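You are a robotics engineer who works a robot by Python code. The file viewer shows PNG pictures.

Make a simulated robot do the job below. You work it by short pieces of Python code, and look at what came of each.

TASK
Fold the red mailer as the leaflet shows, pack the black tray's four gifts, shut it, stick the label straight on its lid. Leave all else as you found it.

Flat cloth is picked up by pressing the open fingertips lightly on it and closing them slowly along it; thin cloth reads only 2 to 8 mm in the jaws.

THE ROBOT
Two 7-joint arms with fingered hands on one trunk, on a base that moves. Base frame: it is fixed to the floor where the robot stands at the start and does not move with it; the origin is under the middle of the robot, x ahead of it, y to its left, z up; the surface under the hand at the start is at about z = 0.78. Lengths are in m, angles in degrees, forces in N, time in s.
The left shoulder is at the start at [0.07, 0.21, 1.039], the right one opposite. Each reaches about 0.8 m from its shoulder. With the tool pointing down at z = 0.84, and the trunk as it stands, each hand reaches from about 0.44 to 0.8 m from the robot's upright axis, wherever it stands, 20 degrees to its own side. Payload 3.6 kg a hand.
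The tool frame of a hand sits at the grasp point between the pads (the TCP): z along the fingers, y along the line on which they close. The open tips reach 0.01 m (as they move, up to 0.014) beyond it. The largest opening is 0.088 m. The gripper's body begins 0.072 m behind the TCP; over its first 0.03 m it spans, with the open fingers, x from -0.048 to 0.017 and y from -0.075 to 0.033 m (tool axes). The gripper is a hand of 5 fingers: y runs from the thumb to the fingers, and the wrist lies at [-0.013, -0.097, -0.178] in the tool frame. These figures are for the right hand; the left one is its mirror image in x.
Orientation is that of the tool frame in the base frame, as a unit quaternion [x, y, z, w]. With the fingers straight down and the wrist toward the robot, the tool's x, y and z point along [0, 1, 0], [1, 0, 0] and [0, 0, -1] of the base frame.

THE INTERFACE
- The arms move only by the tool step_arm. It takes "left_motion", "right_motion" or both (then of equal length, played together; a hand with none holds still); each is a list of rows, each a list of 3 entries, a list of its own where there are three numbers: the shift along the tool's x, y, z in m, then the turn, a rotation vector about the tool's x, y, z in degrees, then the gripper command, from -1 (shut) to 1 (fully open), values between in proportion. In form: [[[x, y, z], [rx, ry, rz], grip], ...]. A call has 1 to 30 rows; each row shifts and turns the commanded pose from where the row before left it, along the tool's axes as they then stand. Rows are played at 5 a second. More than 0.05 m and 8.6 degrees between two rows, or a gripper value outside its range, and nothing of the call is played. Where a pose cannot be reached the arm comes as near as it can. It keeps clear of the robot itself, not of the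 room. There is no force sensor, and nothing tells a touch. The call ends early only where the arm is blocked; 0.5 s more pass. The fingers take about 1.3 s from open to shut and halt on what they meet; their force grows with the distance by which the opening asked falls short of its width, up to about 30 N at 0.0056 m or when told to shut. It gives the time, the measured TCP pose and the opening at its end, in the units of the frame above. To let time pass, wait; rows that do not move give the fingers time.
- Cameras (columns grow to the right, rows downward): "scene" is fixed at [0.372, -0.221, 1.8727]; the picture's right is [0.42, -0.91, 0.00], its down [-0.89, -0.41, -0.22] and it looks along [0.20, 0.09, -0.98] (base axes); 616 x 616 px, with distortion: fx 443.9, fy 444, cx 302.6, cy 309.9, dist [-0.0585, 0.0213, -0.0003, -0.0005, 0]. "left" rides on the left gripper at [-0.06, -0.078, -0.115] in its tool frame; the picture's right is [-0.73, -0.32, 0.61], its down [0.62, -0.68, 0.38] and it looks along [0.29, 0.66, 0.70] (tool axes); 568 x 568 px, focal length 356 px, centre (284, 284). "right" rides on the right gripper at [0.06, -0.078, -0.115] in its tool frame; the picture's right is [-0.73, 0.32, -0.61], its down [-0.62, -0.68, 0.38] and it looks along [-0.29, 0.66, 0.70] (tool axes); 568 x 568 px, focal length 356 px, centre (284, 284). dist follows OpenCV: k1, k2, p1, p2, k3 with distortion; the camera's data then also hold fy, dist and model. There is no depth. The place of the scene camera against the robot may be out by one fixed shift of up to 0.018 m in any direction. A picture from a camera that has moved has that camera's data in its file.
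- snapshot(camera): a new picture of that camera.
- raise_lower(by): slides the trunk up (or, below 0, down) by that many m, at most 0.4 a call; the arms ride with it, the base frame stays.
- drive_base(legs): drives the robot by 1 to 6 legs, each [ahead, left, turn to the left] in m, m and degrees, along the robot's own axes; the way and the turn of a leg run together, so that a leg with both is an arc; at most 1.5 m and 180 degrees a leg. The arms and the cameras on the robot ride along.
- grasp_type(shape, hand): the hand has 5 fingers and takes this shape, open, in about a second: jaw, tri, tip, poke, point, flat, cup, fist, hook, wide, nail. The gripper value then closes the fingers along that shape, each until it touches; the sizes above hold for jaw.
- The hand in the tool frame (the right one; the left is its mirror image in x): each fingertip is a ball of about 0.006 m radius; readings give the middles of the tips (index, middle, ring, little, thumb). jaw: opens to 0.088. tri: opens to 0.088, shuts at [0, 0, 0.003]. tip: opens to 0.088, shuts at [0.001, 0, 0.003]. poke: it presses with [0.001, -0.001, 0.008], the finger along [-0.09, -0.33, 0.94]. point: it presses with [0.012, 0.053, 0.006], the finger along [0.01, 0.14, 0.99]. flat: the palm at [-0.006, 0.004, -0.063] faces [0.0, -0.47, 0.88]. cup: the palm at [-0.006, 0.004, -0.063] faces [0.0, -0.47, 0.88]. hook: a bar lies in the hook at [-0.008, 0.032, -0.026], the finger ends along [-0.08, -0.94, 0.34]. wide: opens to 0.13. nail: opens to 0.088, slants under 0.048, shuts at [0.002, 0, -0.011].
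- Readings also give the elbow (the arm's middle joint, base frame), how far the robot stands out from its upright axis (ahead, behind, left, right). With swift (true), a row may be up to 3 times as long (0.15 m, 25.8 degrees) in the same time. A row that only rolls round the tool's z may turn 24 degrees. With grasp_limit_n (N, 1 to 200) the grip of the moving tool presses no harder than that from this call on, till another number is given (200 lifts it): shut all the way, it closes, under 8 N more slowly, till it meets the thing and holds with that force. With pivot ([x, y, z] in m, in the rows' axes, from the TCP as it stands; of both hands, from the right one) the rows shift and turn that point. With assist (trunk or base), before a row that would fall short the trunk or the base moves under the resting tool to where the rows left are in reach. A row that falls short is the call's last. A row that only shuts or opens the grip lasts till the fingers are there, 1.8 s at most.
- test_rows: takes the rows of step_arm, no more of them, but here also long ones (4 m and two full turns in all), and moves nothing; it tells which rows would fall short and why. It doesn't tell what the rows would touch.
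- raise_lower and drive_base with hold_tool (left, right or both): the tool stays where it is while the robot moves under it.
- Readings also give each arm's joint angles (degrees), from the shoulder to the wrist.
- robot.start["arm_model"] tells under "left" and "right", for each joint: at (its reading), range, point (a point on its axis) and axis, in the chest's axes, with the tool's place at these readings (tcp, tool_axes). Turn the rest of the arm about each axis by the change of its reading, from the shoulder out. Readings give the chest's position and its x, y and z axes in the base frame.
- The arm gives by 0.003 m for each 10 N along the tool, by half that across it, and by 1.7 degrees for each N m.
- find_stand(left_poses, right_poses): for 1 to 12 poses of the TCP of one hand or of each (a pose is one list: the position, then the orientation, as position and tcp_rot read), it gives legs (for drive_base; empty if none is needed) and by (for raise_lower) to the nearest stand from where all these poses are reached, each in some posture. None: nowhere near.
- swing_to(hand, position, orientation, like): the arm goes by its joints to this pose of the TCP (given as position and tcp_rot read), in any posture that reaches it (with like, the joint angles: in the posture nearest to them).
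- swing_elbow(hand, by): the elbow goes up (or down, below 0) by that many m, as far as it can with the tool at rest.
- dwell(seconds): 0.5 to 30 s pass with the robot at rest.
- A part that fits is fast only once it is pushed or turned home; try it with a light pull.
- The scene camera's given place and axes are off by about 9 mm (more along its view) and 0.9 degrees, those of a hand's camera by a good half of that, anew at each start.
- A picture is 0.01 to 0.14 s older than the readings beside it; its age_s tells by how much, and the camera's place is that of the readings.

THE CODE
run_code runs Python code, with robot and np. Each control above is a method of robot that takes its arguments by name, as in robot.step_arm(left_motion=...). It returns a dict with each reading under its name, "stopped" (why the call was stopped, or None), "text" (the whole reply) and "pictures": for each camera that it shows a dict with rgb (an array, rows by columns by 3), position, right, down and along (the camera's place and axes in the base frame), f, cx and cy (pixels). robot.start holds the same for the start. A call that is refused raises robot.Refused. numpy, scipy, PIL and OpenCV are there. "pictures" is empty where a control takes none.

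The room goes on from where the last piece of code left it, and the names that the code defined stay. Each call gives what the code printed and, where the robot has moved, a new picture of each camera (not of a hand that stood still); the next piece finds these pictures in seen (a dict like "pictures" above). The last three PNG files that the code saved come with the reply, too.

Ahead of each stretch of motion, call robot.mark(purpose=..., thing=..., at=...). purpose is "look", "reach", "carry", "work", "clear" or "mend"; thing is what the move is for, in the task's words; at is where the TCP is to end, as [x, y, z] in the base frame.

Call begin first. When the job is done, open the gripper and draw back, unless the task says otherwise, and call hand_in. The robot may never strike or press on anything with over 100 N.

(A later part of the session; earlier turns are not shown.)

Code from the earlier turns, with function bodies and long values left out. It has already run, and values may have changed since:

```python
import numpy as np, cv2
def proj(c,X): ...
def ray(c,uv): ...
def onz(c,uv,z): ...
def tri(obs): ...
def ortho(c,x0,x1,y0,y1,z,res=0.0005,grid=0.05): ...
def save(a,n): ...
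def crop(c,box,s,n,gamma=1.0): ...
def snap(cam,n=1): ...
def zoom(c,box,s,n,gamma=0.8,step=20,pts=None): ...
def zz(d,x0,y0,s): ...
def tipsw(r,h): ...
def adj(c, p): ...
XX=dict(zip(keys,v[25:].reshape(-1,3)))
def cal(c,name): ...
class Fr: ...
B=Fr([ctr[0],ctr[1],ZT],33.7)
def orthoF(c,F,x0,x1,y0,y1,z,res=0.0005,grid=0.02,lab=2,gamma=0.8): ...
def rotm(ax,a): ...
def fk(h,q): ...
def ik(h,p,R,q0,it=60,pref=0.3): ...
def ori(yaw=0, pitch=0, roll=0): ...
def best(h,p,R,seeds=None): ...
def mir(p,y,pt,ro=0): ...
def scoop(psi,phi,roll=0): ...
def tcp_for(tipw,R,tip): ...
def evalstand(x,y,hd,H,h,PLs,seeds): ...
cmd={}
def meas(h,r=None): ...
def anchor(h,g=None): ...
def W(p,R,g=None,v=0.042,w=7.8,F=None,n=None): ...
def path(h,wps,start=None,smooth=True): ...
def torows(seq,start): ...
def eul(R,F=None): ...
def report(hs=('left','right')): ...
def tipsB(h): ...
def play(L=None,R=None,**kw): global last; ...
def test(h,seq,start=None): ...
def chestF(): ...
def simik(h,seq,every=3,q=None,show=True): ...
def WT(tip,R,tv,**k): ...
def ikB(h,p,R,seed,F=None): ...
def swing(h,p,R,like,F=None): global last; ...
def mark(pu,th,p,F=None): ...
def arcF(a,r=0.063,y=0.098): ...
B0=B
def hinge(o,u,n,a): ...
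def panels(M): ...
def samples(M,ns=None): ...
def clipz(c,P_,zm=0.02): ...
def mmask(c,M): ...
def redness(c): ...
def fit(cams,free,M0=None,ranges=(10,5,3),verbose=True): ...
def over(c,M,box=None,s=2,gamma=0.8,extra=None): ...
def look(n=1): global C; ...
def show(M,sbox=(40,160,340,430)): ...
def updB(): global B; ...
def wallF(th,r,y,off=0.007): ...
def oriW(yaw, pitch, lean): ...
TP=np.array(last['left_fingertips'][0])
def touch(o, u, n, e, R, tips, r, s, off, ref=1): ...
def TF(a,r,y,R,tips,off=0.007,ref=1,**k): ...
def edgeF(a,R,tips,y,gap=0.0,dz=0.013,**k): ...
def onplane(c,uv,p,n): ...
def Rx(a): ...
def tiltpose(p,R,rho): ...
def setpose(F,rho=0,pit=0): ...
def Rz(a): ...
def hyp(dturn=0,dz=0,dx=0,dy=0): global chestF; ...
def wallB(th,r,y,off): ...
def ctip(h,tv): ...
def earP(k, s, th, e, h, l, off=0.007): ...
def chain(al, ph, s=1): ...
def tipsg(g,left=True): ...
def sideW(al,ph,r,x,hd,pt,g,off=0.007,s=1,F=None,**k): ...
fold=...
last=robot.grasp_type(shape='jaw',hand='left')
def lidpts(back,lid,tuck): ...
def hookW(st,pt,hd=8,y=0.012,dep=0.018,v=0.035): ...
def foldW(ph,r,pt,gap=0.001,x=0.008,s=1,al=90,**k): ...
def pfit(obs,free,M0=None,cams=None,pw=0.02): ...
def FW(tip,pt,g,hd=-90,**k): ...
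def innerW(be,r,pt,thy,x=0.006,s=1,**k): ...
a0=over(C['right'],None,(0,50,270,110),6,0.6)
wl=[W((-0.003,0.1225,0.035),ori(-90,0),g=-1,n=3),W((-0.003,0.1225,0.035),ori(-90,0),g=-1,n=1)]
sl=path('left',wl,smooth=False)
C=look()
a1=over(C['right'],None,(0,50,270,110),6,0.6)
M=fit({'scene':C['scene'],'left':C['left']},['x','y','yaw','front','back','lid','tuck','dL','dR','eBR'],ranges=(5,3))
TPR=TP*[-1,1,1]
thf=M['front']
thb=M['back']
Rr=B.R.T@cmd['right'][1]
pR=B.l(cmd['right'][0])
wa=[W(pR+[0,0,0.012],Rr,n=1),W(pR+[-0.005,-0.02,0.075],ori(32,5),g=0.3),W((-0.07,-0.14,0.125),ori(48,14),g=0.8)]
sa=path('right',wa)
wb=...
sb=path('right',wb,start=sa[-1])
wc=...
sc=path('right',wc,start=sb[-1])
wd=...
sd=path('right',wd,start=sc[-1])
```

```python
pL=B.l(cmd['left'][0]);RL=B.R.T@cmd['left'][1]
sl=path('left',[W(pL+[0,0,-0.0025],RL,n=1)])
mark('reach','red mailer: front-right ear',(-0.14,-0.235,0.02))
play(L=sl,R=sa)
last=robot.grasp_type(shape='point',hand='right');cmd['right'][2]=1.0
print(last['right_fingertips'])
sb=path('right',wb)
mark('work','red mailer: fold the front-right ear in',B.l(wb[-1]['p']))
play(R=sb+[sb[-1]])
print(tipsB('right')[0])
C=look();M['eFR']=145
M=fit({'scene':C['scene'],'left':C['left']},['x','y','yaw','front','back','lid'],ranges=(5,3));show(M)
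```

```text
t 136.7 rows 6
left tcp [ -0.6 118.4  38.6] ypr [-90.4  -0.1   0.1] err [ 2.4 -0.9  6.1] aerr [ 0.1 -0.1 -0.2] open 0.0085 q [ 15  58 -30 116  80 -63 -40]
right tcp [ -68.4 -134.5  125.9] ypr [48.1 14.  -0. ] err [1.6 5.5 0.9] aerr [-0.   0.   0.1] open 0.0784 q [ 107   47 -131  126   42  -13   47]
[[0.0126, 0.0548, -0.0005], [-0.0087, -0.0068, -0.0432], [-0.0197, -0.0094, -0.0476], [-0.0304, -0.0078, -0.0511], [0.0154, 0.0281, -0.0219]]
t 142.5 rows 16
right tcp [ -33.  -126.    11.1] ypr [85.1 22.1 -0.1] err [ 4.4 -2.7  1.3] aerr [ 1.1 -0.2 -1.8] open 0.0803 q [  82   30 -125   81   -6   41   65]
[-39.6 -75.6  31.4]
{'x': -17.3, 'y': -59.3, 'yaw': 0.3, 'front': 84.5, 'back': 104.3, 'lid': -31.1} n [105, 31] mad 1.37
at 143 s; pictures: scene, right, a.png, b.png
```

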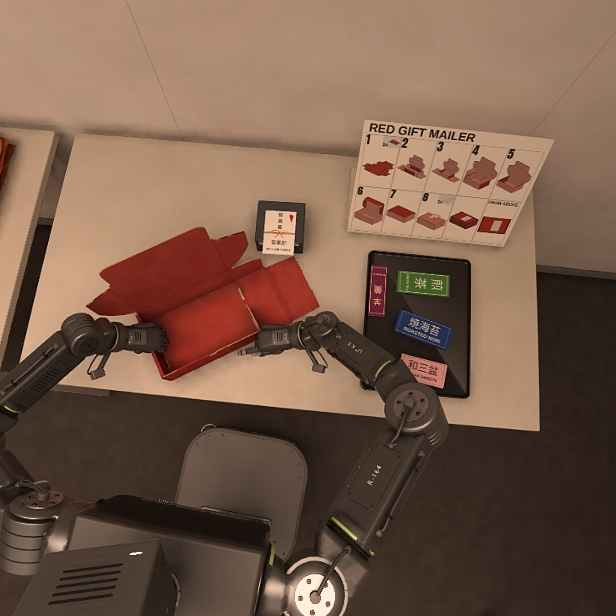

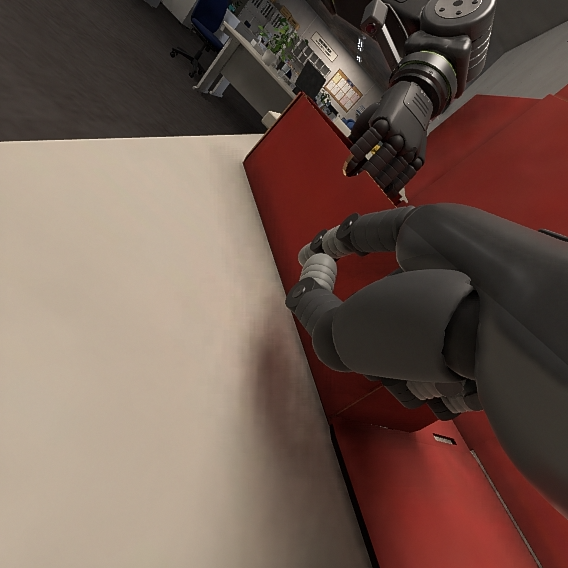

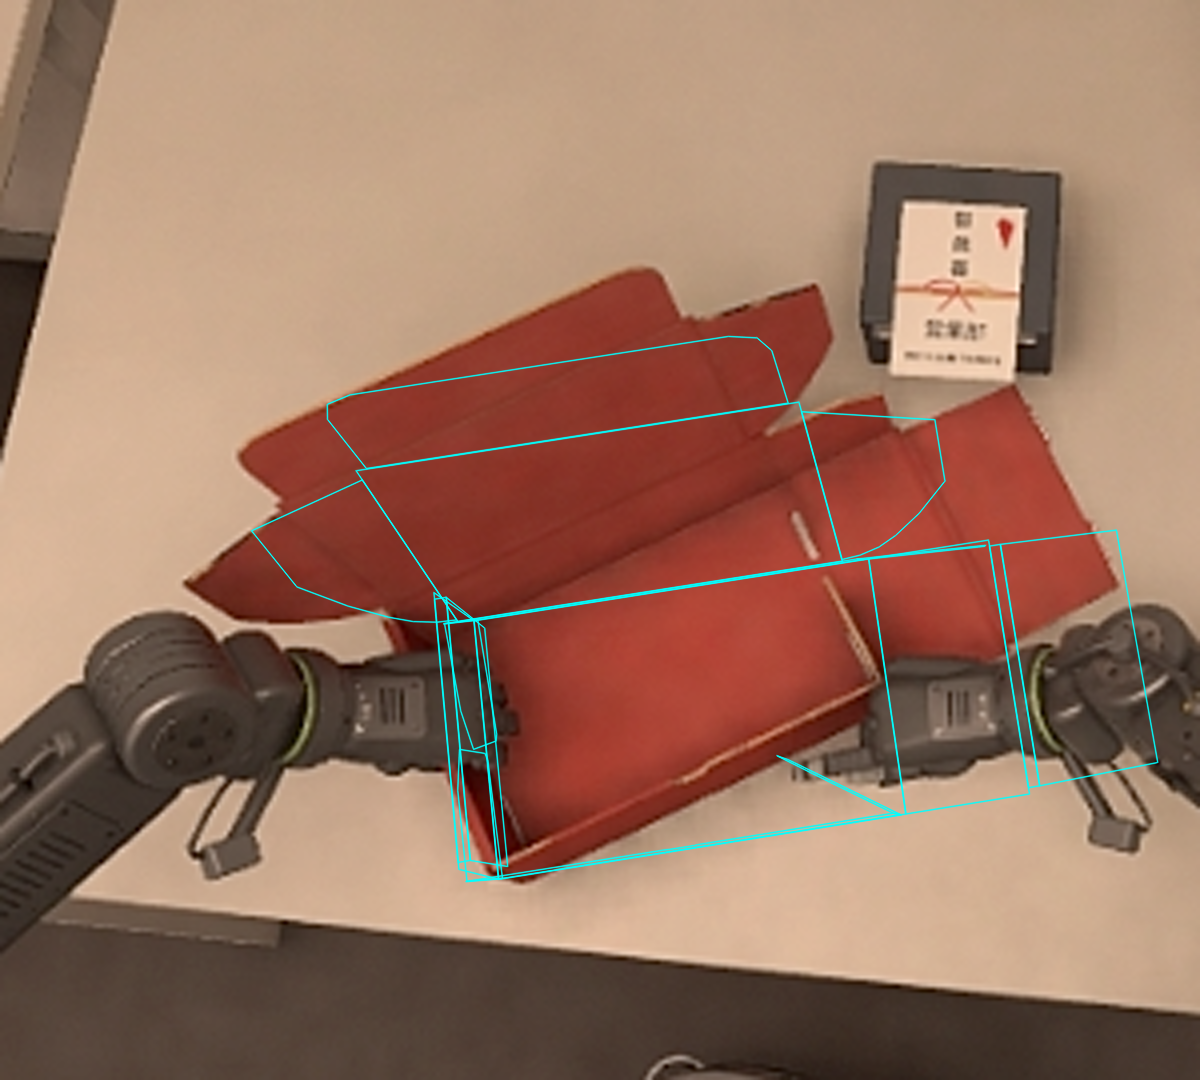

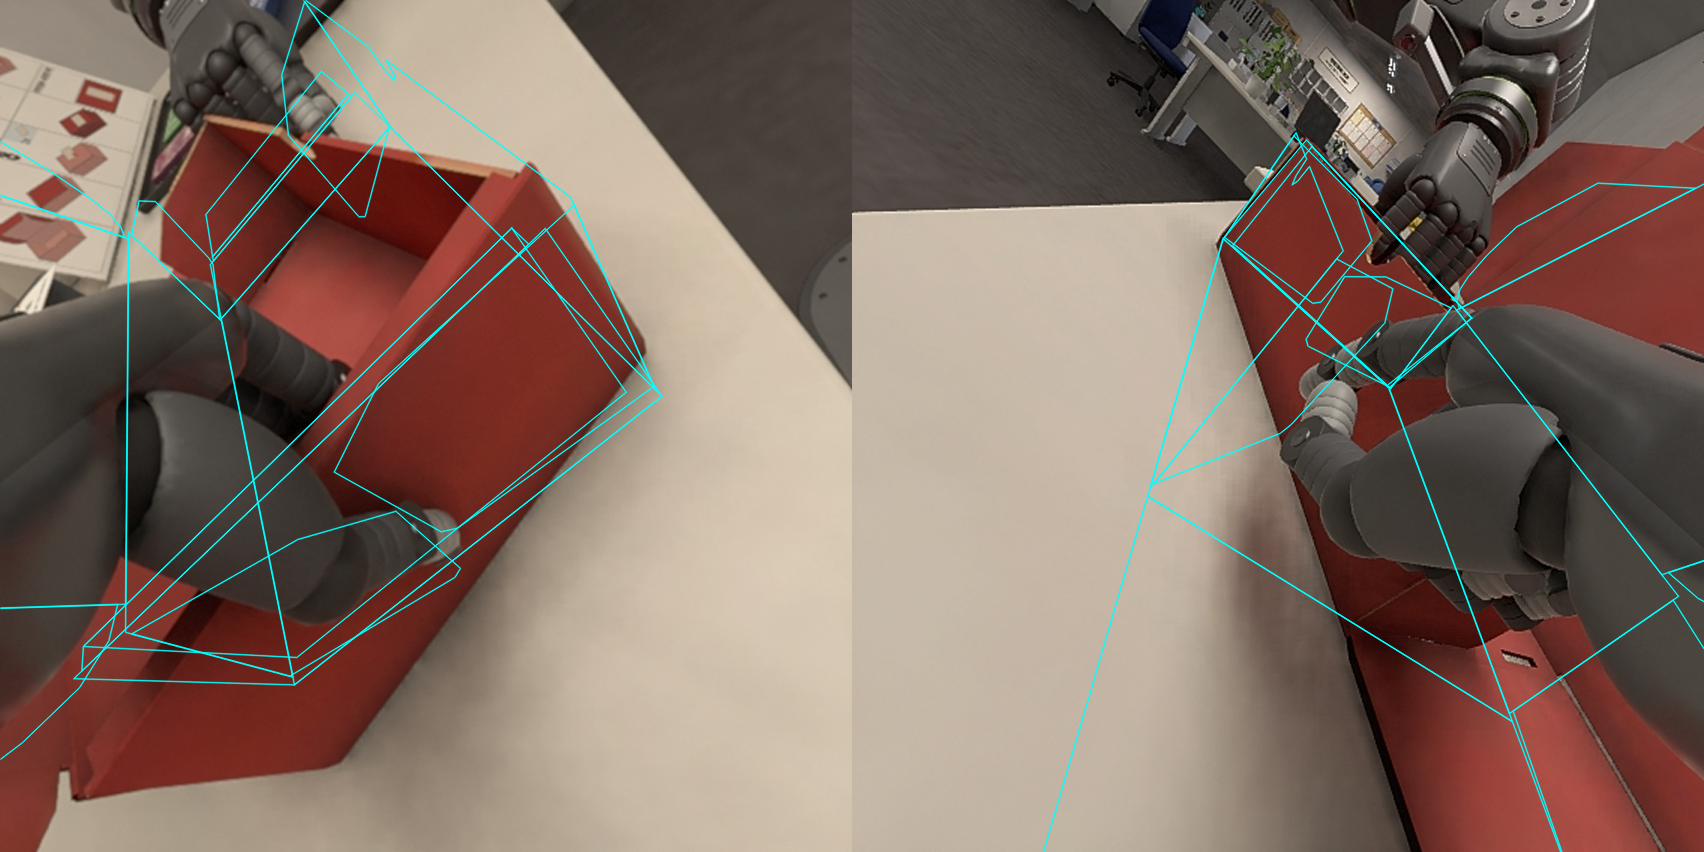

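```python
Mold=dict(M)
M.update(x=6,y=-52,yaw=15,front=84,back=84,lid=-1,eFR=100)
M=fit({'scene':C['scene']},['x','y','yaw','back','lid'],ranges=(12,8,5,3));M=fit({'scene':C['scene'],'left':C['left'],'right':C['right']},['x','y','yaw','front','back','lid'],ranges=(5,3));show(M)
for h in ('left','right'):
    print([j['range'] for j in robot.start['arm_model'][h]['joints']] if 'joints' in robot.start['arm_model'][h] else robot.start['arm_model'][h].keys())
T=Fr(B0.w((-0.157,0,0)),33.7-14.5)
print('pinch T',T.l(cmd['left'][0])*1000,'right',T.l(cmd['right'][0])*1000,'robot',T.l(np.array([0.025,-0.1746,0.7825]))*1000)
```

```text
{'x': 9.7, 'y': -45.9, 'yaw': 17.4, 'back': 84.4, 'lid': -1.2} n [355] mad 0.12
{'x': 9.9, 'y': -44.3, 'yaw': 17.3, 'front': 87.8, 'back': 84.7, 'lid': -1.4} n [354, 138, 196] mad 0.49
dict_keys(['at', 'range', 'point', 'axis', 'slides', 'tcp', 'tool_axes'])
dict_keys(['at', 'range', 'point', 'axis', 'slides', 'tcp', 'tool_axes'])
pinch T [108.4754  93.3837  32.5   ] right [ 130.9629 -150.5607    9.8232] robot [-314.9048  -86.2121    0.    ]
at 143 s; pictures: a.png, b.png
```

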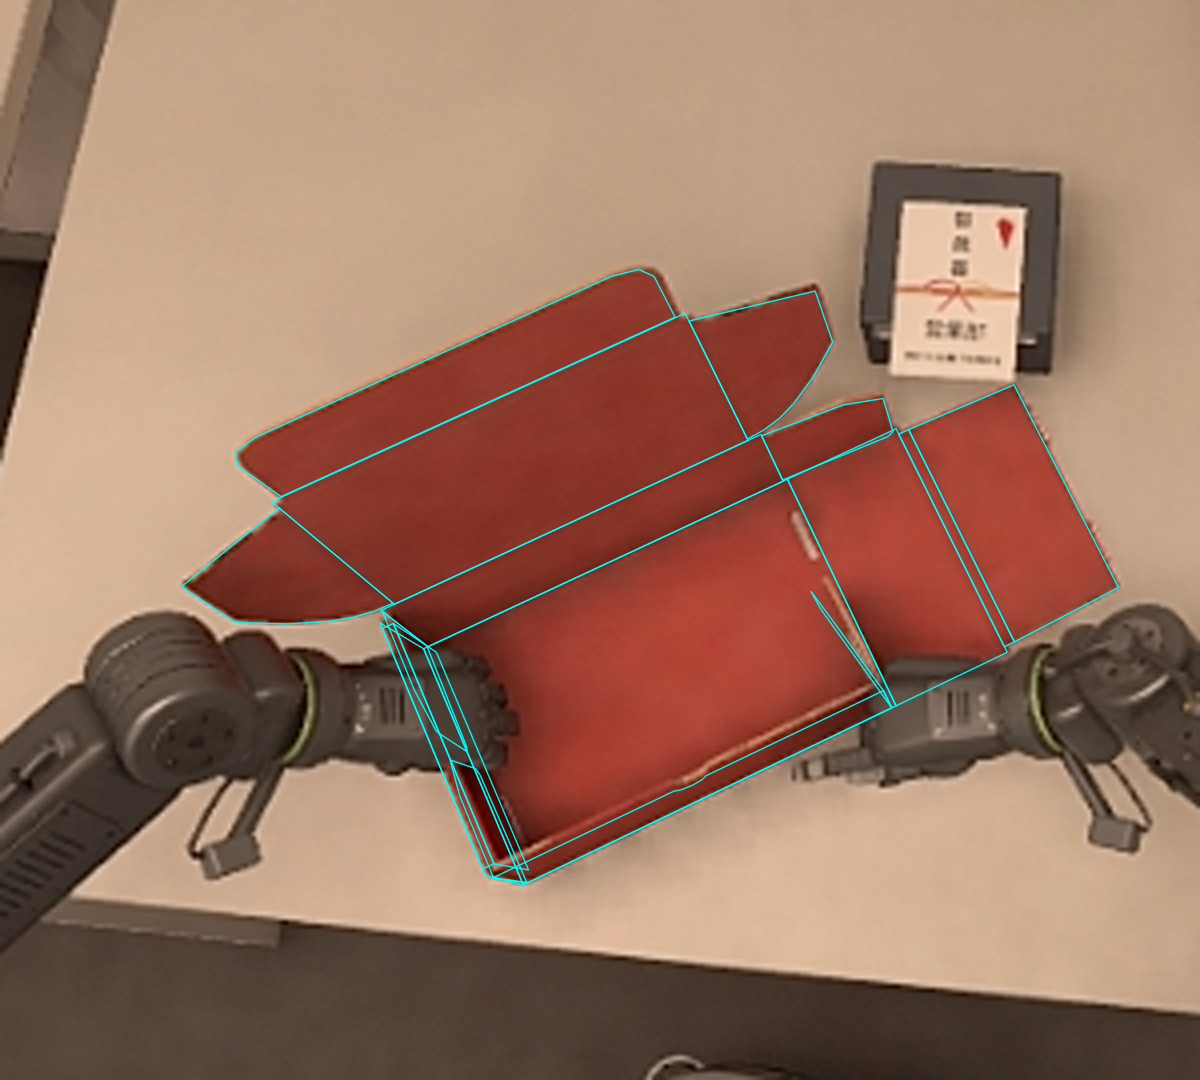

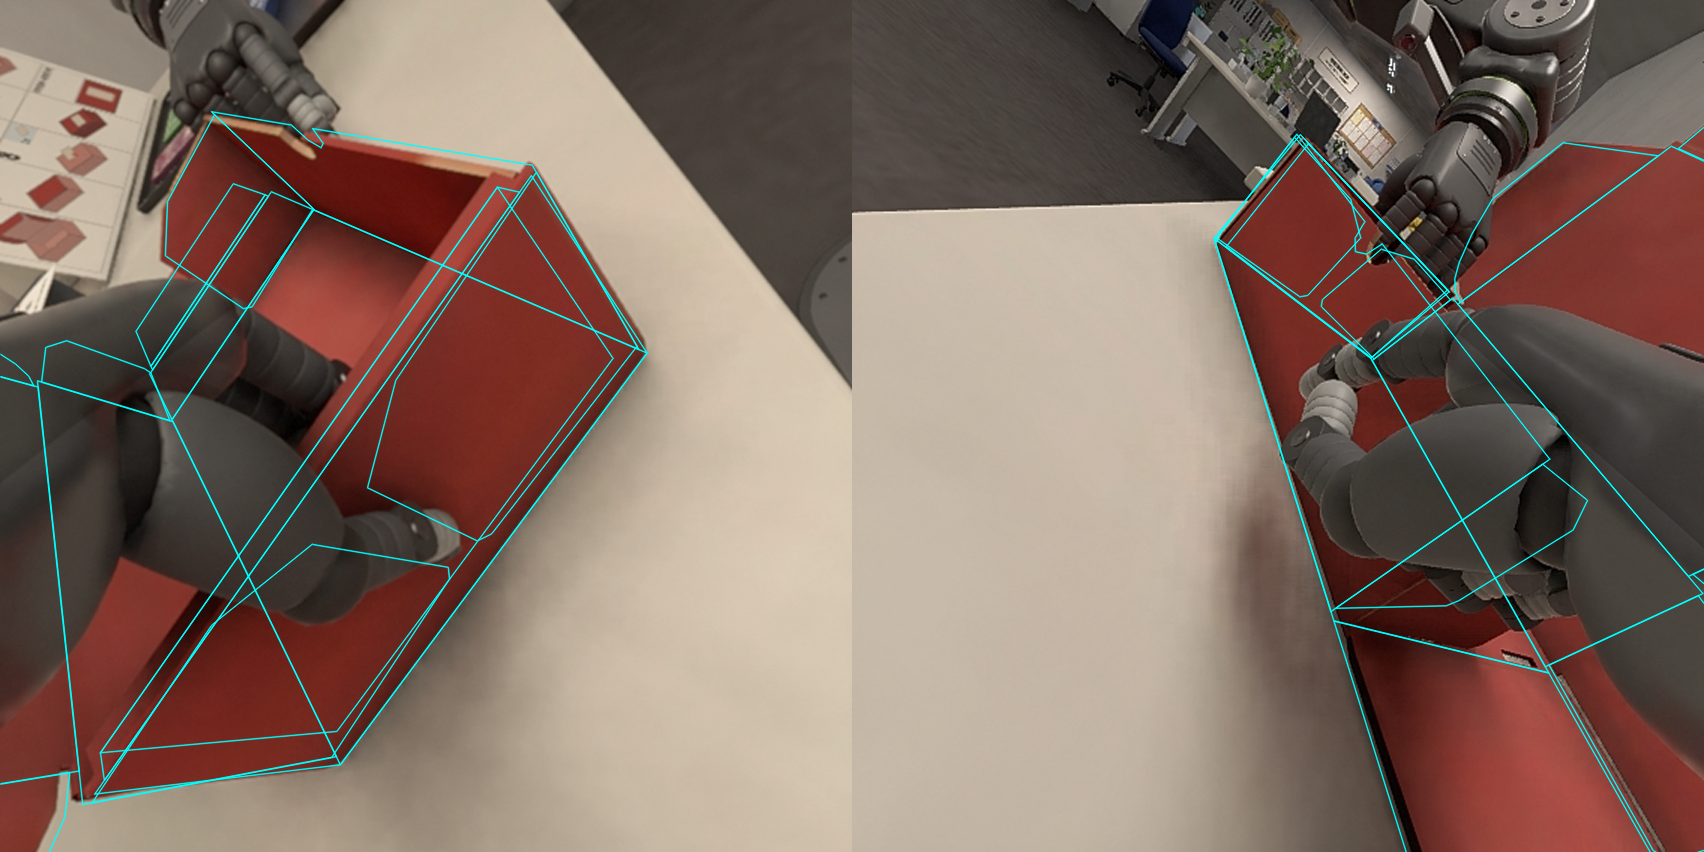

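```python
for h in ('left','right'): print(robot.start['arm_model'][h]['range'])
updB();Bc=Fr(B.w((0,0,0)),33.7+M['yaw'])
pl0=T.l(cmd['left'][0]);yaw0=M['yaw']+14.5;print('pinch in box',B.l(meas('left')[0])*1000,yaw0,tipsB('right')[0])
pb=B.l(cmd['left'][0]);pb[2]=0
def boxF(s):
    yw=yaw0+(-10-yaw0)*s;pp=pl0+(np.array([0.114,0.094,pl0[2]])-pl0)*s;pp[2]=0
    return Fr(T.w(pp-Rz(yw)@pb),19.2+yw)
Bt=boxF(1);print('target centre T',T.l(Bt.w((0,0,0)))*1000,'corner',T.l(Bt.w((-0.0755,-0.2845,0)))*1000,T.l(Bt.w((-0.082,-0.126,0)))*1000)
w0=[WT((-0.112,-0.066,0.05),ori(66,20),TPR,v=0.03),WT((-0.105,-0.082,0.103),ori(66,12),TPR,v=0.035),WT((-0.070,-0.088,0.098),ori(68,8),TPR,v=0.03),WT((-0.068,-0.088,0.056),ori(70,6),TPR,v=0.025)]
s0=path('right',w0)
NS=12
w1=[WT((-0.079,-0.088,0.056),ori(70+8*s,6),TPR,F=boxF(s),n=NS/6) for s in np.linspace(0,1,7)[1:]]
s1=path('right',w1,start=s0[-1])
RLw=cmd['left'][1]
wl=[dict(p=T.w(pl0+(np.array([0.114,0.094,pl0[2]])-pl0)*s+[0,0,0.0065]),R=Rz(-23.3*max(0,(s-0.3)/0.7))@RLw,g=-1,v=0.04,w=7.8,n=NS/6) for s in np.linspace(0,1,7)[1:]]
l0=path('left',[dict(p=cmd['left'][0]+[0,0,0.0065],R=RLw,g=-1,v=0.04,w=7.8,n=len(s0))])
l1=path('left',wl,start=l0[-1])
print(len(s0),len(s1),len(l0),len(l1))
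simik('right',s0+s1,every=3);simik('left',l0+l1,every=4)
print(test('right',s0+s1)['text'][:120]);print(test('left',l0+l1)['text'][:120])
```

```text
[[-66.0, 170.0], [-23.0, 147.0], [-147.0, 147.0], [2.0, 144.0], [-164.0, 164.0], [-81.0, 81.0], [-172.0, 172.0]]
[[-66.0, 170.0], [-23.0, 147.0], [-147.0, 147.0], [2.0, 144.0], [-164.0, 164.0], [-81.0, 81.0], [-172.0, 172.0]]
pinch in box [ -2.3807 116.4349  36.2   ] 31.811422749097428 [-101.2  -59.1   31.4]
target centre T [ 98.8464 -19.2666   0.    ] corner [ -24.9095 -286.3339    0.    ] [  -3.7875 -129.1132    0.    ]
6 12 6 12
0 [  85.   34. -122.   87.  -14.   39.   73.] e0.0 a0.0 m24 elb [-406. -307.  337.] wr [-172. -262.  168.]
3 [  92.   30. -116.   83.  -33.   47.   96.] e0.0 a0.0 m30 elb [-382. -298.  373.] wr [-118. -260.  253.]
6 [  85.   32. -112.   84.  -45.   45.  102.] e0.0 a0.0 m35 elb [-390. -300.  340.] wr [-129. -249.  218.]
9 [  85.   41. -112.  102.  -61.   34.  122.] e0.0 a0.0 m34 elb [-437. -319.  342.] wr [-190. -222.  218.]
12 [  87.   46. -119.  117.  -86.   23.  153.] e0.0 a0.0 m19 elb [-461. -327.  352.] wr [-242. -186.  218.]
15 [  37.   50.  -65.  129. -120.   53.  170.] e0.0 a0.0 m2 elb [-542. -284.  208.] wr [-286. -142.  218.]
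17 [   9.   36.  -39.  136. -133.   72.  166.] e0.0 a0.0 m6 elb [-575. -194.  123.] wr [-311. -109.  218.]
min margin 2.2 bad 0
0 [ 16.  59. -32. 115.  81. -61. -41.] e0.0 a0.0 m19 elb [-67. 475. 221.] wr [ 38. 202. 211.]
4 [ 21.  63. -38. 115.  83. -58. -40.] e0.0 a0.0 m23 elb [-57. 478. 239.] wr [ 38. 202. 216.]
8 [ 24.  64. -42. 115.  85. -56. -40.] e0.0 a0.0 m24 elb [-51. 477. 248.] wr [ 40. 201. 217.]
12 [ 30.  63. -48. 111.  92. -59. -51.] e0.0 a0.0 m21 elb [-41. 466. 253.] wr [ 55. 192. 217.]
16 [ 39.  62. -57. 107.  99. -64. -63.] e0.0 a0.0 m17 elb [-27. 451. 262.] wr [ 71. 179. 217.]
17 [ 42.  62. -60. 105. 100. -64. -66.] e0.0 a0.0 m16 elb [-23. 447. 265.] wr [ 74. 175. 217.]
min margin 16.6 bad 0
right every row is in reach
right fingertips at the last pose, as now bent (base frame): [[0.329, -0.073, 0.838], [0.346, -0.137, 0.88], [0.358, -0.14, 0.886], [0.368, -0.142, 0.889], [0.324, -0.102, 0.857]]
every row is in reach
right fingertips at the last pose, as now bent (base frame): [[0.329, -0.073, 0.838], [0.346, -0.1
left every row is in reach
left fingertips at the last pose, as now bent (base frame): [[0.366, 0.13, 0.822], [0.381, 0.135, 0.824], [0.395, 0.136, 0.824], [0.408, 0.134, 0.833], [0.365, 0.146, 0.821]]
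every row is in reach
left fingertips at the last pose, as now bent (base frame): [[0.366, 0.13, 0.822], [0.381, 0.135,
at 143 s; pictures: scene
```

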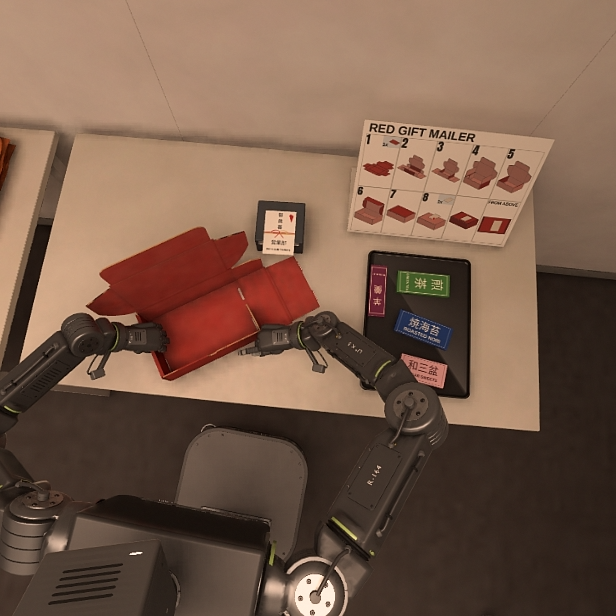

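```python
w1=[WT((-0.079,-0.088,0.056),ori(70+32*s,6+8*s),TPR,F=boxF(s),n=NS/6) for s in np.linspace(0,1,7)[1:]]
s1=path('right',w1,start=s0[-1])
def earplan(F,thf=85,thb=85):
    wb=[WT((-0.070,-0.088,0.098),ori(98,16),TPR,F=F,v=0.03),WT((-0.064,-0.165,0.102),ori(90,22),TPR,F=F,v=0.04),WT((-0.066,-0.186,0.045),ori(85,27),TPR,F=F,v=0.035)]
    wb+=[WT(earP(-1,-1,thf,e,h,0.063),ori(hd,pt),TPR,F=F,v=v) for e,h,hd,pt,v in ((50,0.029,84,26,0.03),(85,0.026,87,24,0.03),(115,0.024,92,22,0.028),(137,0.023,96,21,0.02),(150,0.023,98,21,0.012))]
    wc=[WT(earP(-1,-1,thf,e,0.026,l),ori(hd,pt),TPR,F=F,v=0.035) for e,l,hd,pt in ((120,0.063,93,22),(95,0.064,87,23),(72,0.068,82,24))]
    wc+=[WT(p,ori(hd,25),TPR,F=F,v=0.045) for p,hd in (((0.03,-0.20,0.036),76),((0.085,-0.218,0.038),72),((0.102,-0.198,0.038),72))]
    wd=[WT(earP(1,-1,thb,e,h,0.063),ori(hd,pt),TPR,F=F,v=v) for e,h,hd,pt,v in ((2,0.034,72,25,0.025),(25,0.030,71,25,0.03),(55,0.028,69,25,0.03),(85,0.026,66,24,0.03),(115,0.025,62,23,0.028),(137,0.024,59,22,0.02),(150,0.024,57,22,0.012))]
    return wb,wc,wd
wb,wc,wd=earplan(Bt)
se=path('right',wb+wc+wd,start=s1[-1])
lift=[(0,0,0.052,-0.064,-27,60,0.7,0.025),(12,0,0.052,-0.058,-35,58,0.7,0.022),(30,2,0.052,-0.052,-50,55,0.7,0.011),(48,4,0.054,-0.04,-68,52,0.7,0.007),(68,6,0.056,-0.02,-84,50,0.7,0.007),(86,14,0.056,-0.002,-90,48,0.7,0.007)]
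wl2=[WT((0.0,-0.2,0.06),ori(60,30),TPR,F=Bt),WT((-0.12,-0.28,0.05),ori(45,46),TPR,F=Bt)]+[sideW(*a,F=Bt,s=-1,v=0.03) for a in lift]+[sideW(*a,F=Bt,s=-1,v=0.02) for a in fold]
sw=path('right',wl2,start=se[-1])
print(len(s0+s1),len(se),len(sw))
simik('right',s0+s1+se+sw,every=4)
```

```text
18 26 29
0 [  85.   34. -122.   87.  -14.   39.   73.] e0.0 a0.0 m24 elb [-406. -307.  337.] wr [-172. -262.  168.]
4 [  89.   28. -114.   80.  -37.   49.   97.] e0.0 a0.0 m32 elb [-373. -293.  362.] wr [-107. -258.  246.]
8 [  82.   37. -108.   92.  -50.   44.  104.] e0.0 a0.0 m37 elb [-416. -310.  329.] wr [-157. -242.  212.]
12 [  77.   45. -106.  106.  -61.   36.  115.] e0.0 a0.0 m38 elb [-458. -321.  315.] wr [-209. -215.  204.]
16 [  73.   49. -107.  117.  -75.   28.  129.] e0.0 a0.0 m26 elb [-482. -323.  305.] wr [-253. -177.  195.]
20 [ 66.  67. -98. 127. -68.  25. 122.] e0.0 a0.0 m16 elb [-583. -323.  315.] wr [-330. -216.  216.]
24 [ 47.  65. -89. 115. -46.  19.  91.] e0.0 a0.0 m29 elb [-593. -308.  269.] wr [-346. -237.  129.]
28 [  62.   47. -101.  108.  -62.   22.  111.] e0.0 a0.0 m35 elb [-488. -310.  263.] wr [-251. -189.  140.]
32 [ 47.  65. -88. 115. -51.  17.  99.] e0.0 a0.0 m29 elb [-594. -308.  271.] wr [-344. -241.  134.]
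36 [ 48.  60. -81. 100. -45.  21.  98.] e0.0 a0.0 m44 elb [-567. -308.  259.] wr [-304. -300.  132.]
40 [  74.   52. -122.  119.  -37.  -19.  103.] e0.0 a0.0 m24 elb [-507. -325.  304.] wr [-318. -178.  136.]
44 [  65.   54. -112.  121.  -23.  -23.   88.] e0.0 a0.0 m22 elb [-522. -320.  283.] wr [-316. -167.  143.]
48 [-40.  53.  -4. 128. -65.  16.  96.] e0.0 a0.0 m16 elb [-751. -164.  216.] wr [-477. -201.  118.]
52 [-53.   8.  12. 115. -49.  46.  54.] e0.0 a0.0 m13 elb [-736.   66.  170.] wr [-563. -115.   17.]
56 [-44.  10.   5. 109. -42.  44.  48.] e0.0 a0.0 m21 elb [-713.   40.  141.] wr [-517. -123.   -4.]
60 [-35.  41.  -1. 121. -46.  40.  75.] e0.0 a0.0 m22 elb [-733. -122.  169.] wr [-465. -213.   93.]
64 [  4.  48. -28. 115. -53.  46.  96.] e0.0 a0.0 m28 elb [-624. -228.  166.] wr [-332. -249.  153.]
68 [ 28.  46. -53. 116. -80.  38. 125.] e0.0 a0.0 m28 elb [-549. -264.  181.] wr [-264. -196.  182.]
72 [  38.   38.  -61.  116. -112.   59.  156.] e0.0 a0.0 m16 elb [-491. -263.  182.] wr [-223. -150.  211.]
min margin 8.0 bad 0
at 143 s; pictures: none, as the robot has not moved
```

```python
mark('mend','red mailer: turn it back until the right side panel overhangs the table edge',B.l(w1[-1]['p']))
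play(L=l0,R=s0)
print(tipsB('right')[0])
C=look();M['eFR']=55
M=fit({'scene':C['scene']},['x','y','yaw','back','lid'],ranges=(8,5,3));show(M)
```

```text
t 145.3 rows 6
left tcp [ -5.5 114.6  39.1] ypr [-109.    -0.3    0.1] err [-0.7  0.4  0.1] aerr [ 0.3 -0.2 -0.3] open 0.0073 q [ 16  59 -30 116  80 -63 -40]
right tcp [ -72.9 -141.2   57.2] ypr [70.4  6.2  0.4] err [2.  1.6 6.3] aerr [0.3 0.3 0.4] open 0.0803 q [  95   21 -130   76  -17   46   83]
[-65.1 -87.3  63.3]
{'x': 8.5, 'y': -53.8, 'yaw': 17.5, 'back': 84.0, 'lid': -1.0} n [338] mad 0.14
at 145 s; pictures: scene, right, left, a.png, b.png
```

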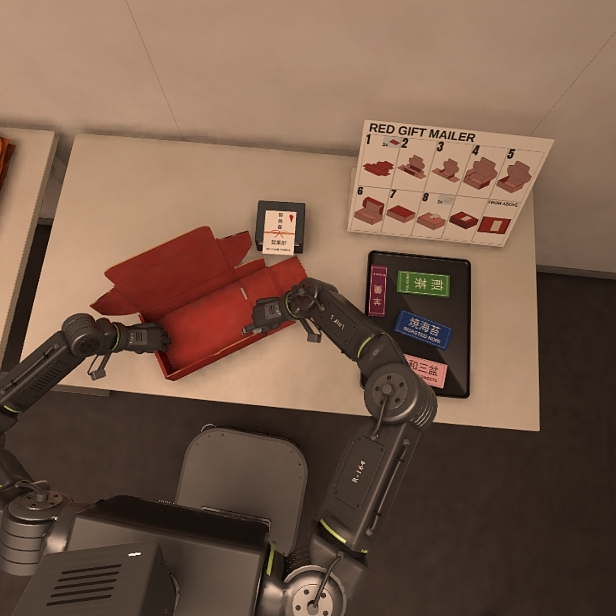

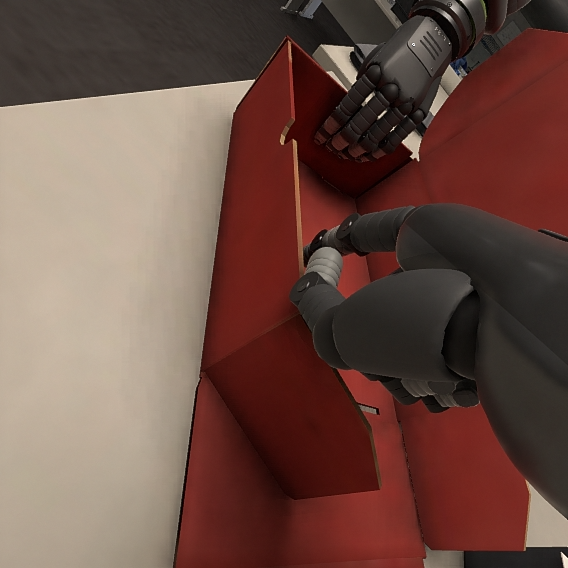

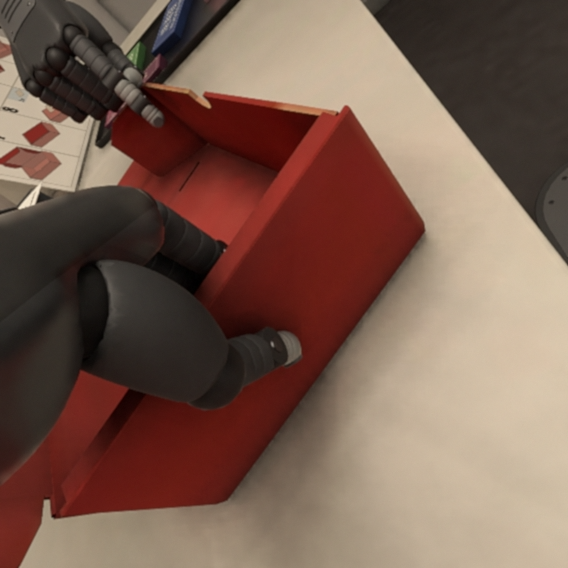

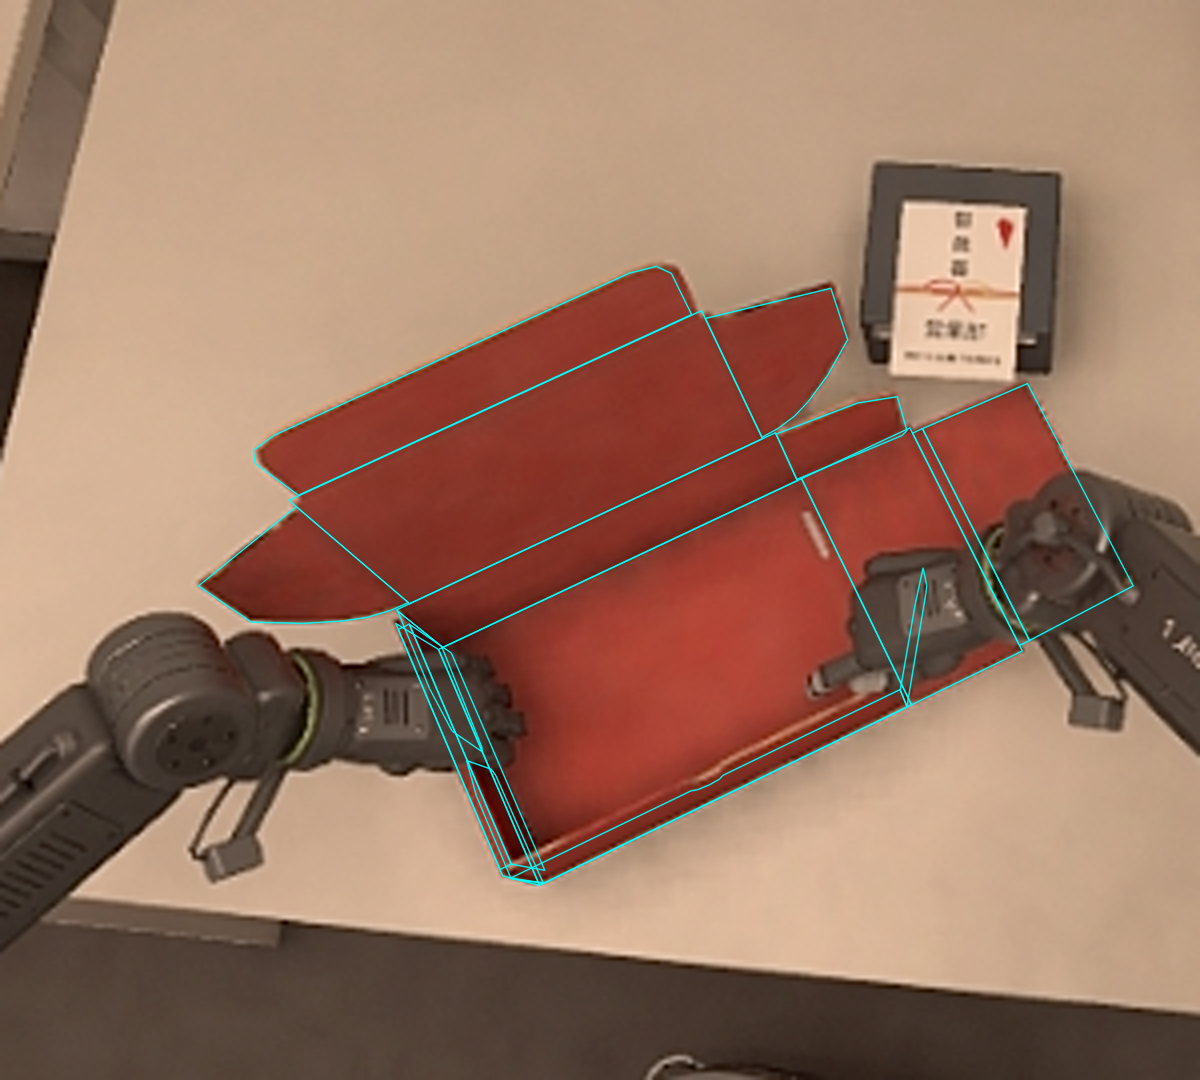

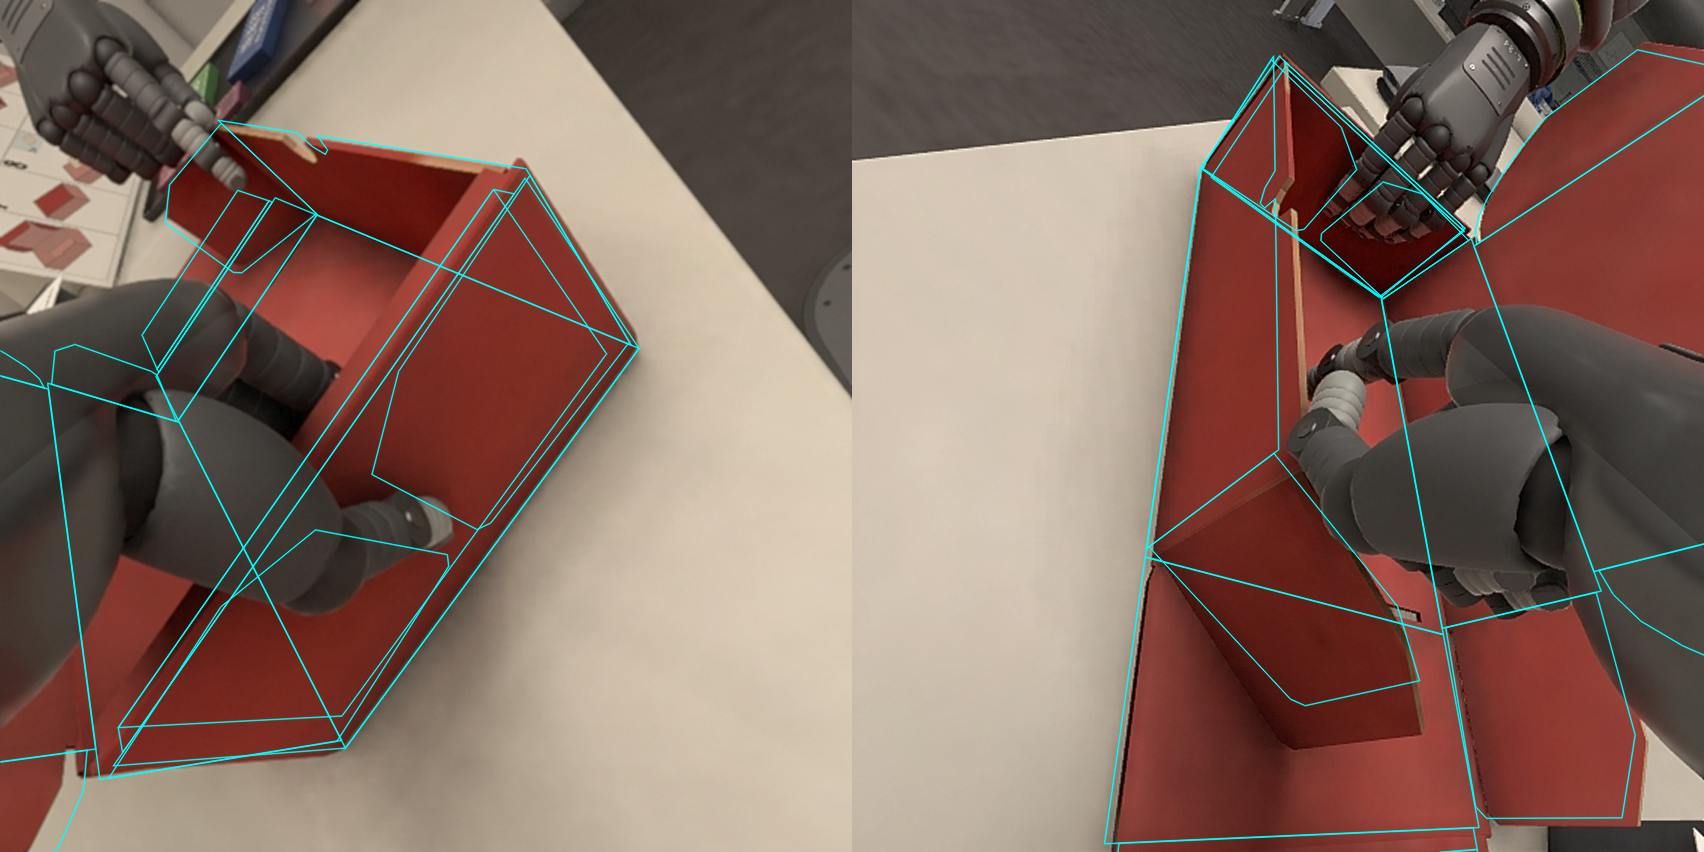

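```python
updB()
pl0=T.l(cmd['left'][0]);yaw0=M['yaw']+14.5
pb=B.l(cmd['left'][0]);pb[2]=0;print(pb)
def boxF(s):
    yw=yaw0+(-10-yaw0)*s;pp=pl0+(np.array([0.112,0.094,pl0[2]])-pl0)*s;pp[2]=0
    return Fr(T.w(pp-Rz(yw)@pb),19.2+yw)
Bt=boxF(1);print('target centre T',T.l(Bt.w((0,0,0)))*1000,'corner',T.l(Bt.w((-0.0755,-0.2845,0)))*1000)
w1=[WT((-0.070,-0.078,0.065),ori(73,0),TPR,n=1.5)]+[WT((-0.080,-0.078,0.063),ori(73+30*s,0+10*s*s),TPR,F=boxF(s),n=2) for s in np.linspace(0,1,7)[1:]]
s1=path('right',w1)
RLw=cmd['left'][1]
wl=[dict(p=cmd['left'][0],R=RLw,g=-1,v=0.04,w=7.8,n=1.5)]+[dict(p=T.w(pl0+(np.array([0.112,0.094,pl0[2]])-pl0)*s),R=Rz(-23.3*max(0,(s-0.15)/0.85))@RLw,g=-1,v=0.04,w=7.8,n=2) for s in np.linspace(0,1,7)[1:]]
l1=path('left',wl)
print(len(s1),len(l1));simik('right',s1,every=4);print(test('right',s1)['text'][:60])
mark('mend','red mailer: turn it back until the right side panel overhangs the table edge',B.l(w1[-1]['p']))
play(L=l1,R=s1)
C=look();c_=B0.l(Bt.w((0,0,0)))*1000;M.update(x=c_[0],y=c_[1],yaw=-24.5,front=84)
M=fit({'scene':C['scene']},['x','y','yaw','back','lid'],ranges=(12,8,5,3));updB();show(M)
print('corner',T.l(B.w((-0.0755,-0.2845,0)))*1000,tipsB('right')[0])
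```

```text
[-0.0002  0.1228  0.    ]
target centre T [ 90.8573 -26.9427   0.    ] corner [ -32.8986 -294.0101    0.    ]
14 14
0 [  95.   22. -126.   77.  -28.   47.   91.] e0.0 a0.0 m20 elb [-344. -265.  385.] wr [ -93. -236.  237.]
4 [  91.   34. -116.   96.  -53.   43.  111.] e0.0 a0.0 m30 elb [-398. -296.  366.] wr [-148. -211.  239.]
8 [  85.   42. -111.  109.  -67.   38.  126.] e0.0 a0.0 m34 elb [-439. -309.  345.] wr [-200. -184.  232.]
12 [  79.   47. -109.  120.  -82.   30.  140.] e0.0 a0.0 m23 elb [-467. -313.  323.] wr [-246. -152.  217.]
13 [  77.   48. -109.  122.  -87.   29.  144.] e0.0 a0.0 m21 elb [-472. -312.  315.] wr [-256. -144.  213.]
min margin 21.0 bad 0
right every row is in reach
right fingertips at the last pose, as now bent (base frame): [[0.322, -0.072, 0.845], [0.365, -0.126, 0.882], [0.378, -0.123, 0.887], [0.388, -0.12, 0.889], [0.33, -0.101, 0.865]]
every row is in reach
right fingertips at the last pose, as 
t 148.7 rows 14
left tcp [  4.4 121.4  40.4] ypr [-132.8   -0.1   -0.4] err [ 1.2 -0.1  1.4] aerr [ 0.4  0.2 -0.7] open 0.0078 q [ 32  59 -46 106  95 -72 -65]
right tcp [-204.3  -23.6   52.4] ypr [61.   9.7 -0. ] err [ 1.4  3.3 -1.8] aerr [-0.3  0.1  0. ] open 0.0 q [ 103   33 -141  123  -33    4  102]
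{'x': -71.5, 'y': -48.2, 'yaw': -25.0, 'back': 85.3, 'lid': -2.3} n [229] mad 0.29
corner [ -31.2352 -291.2717    0.    ] [-82.4 -80.5  60.2]
at 149 s; pictures: scene, right, left, a.png, b.png
```

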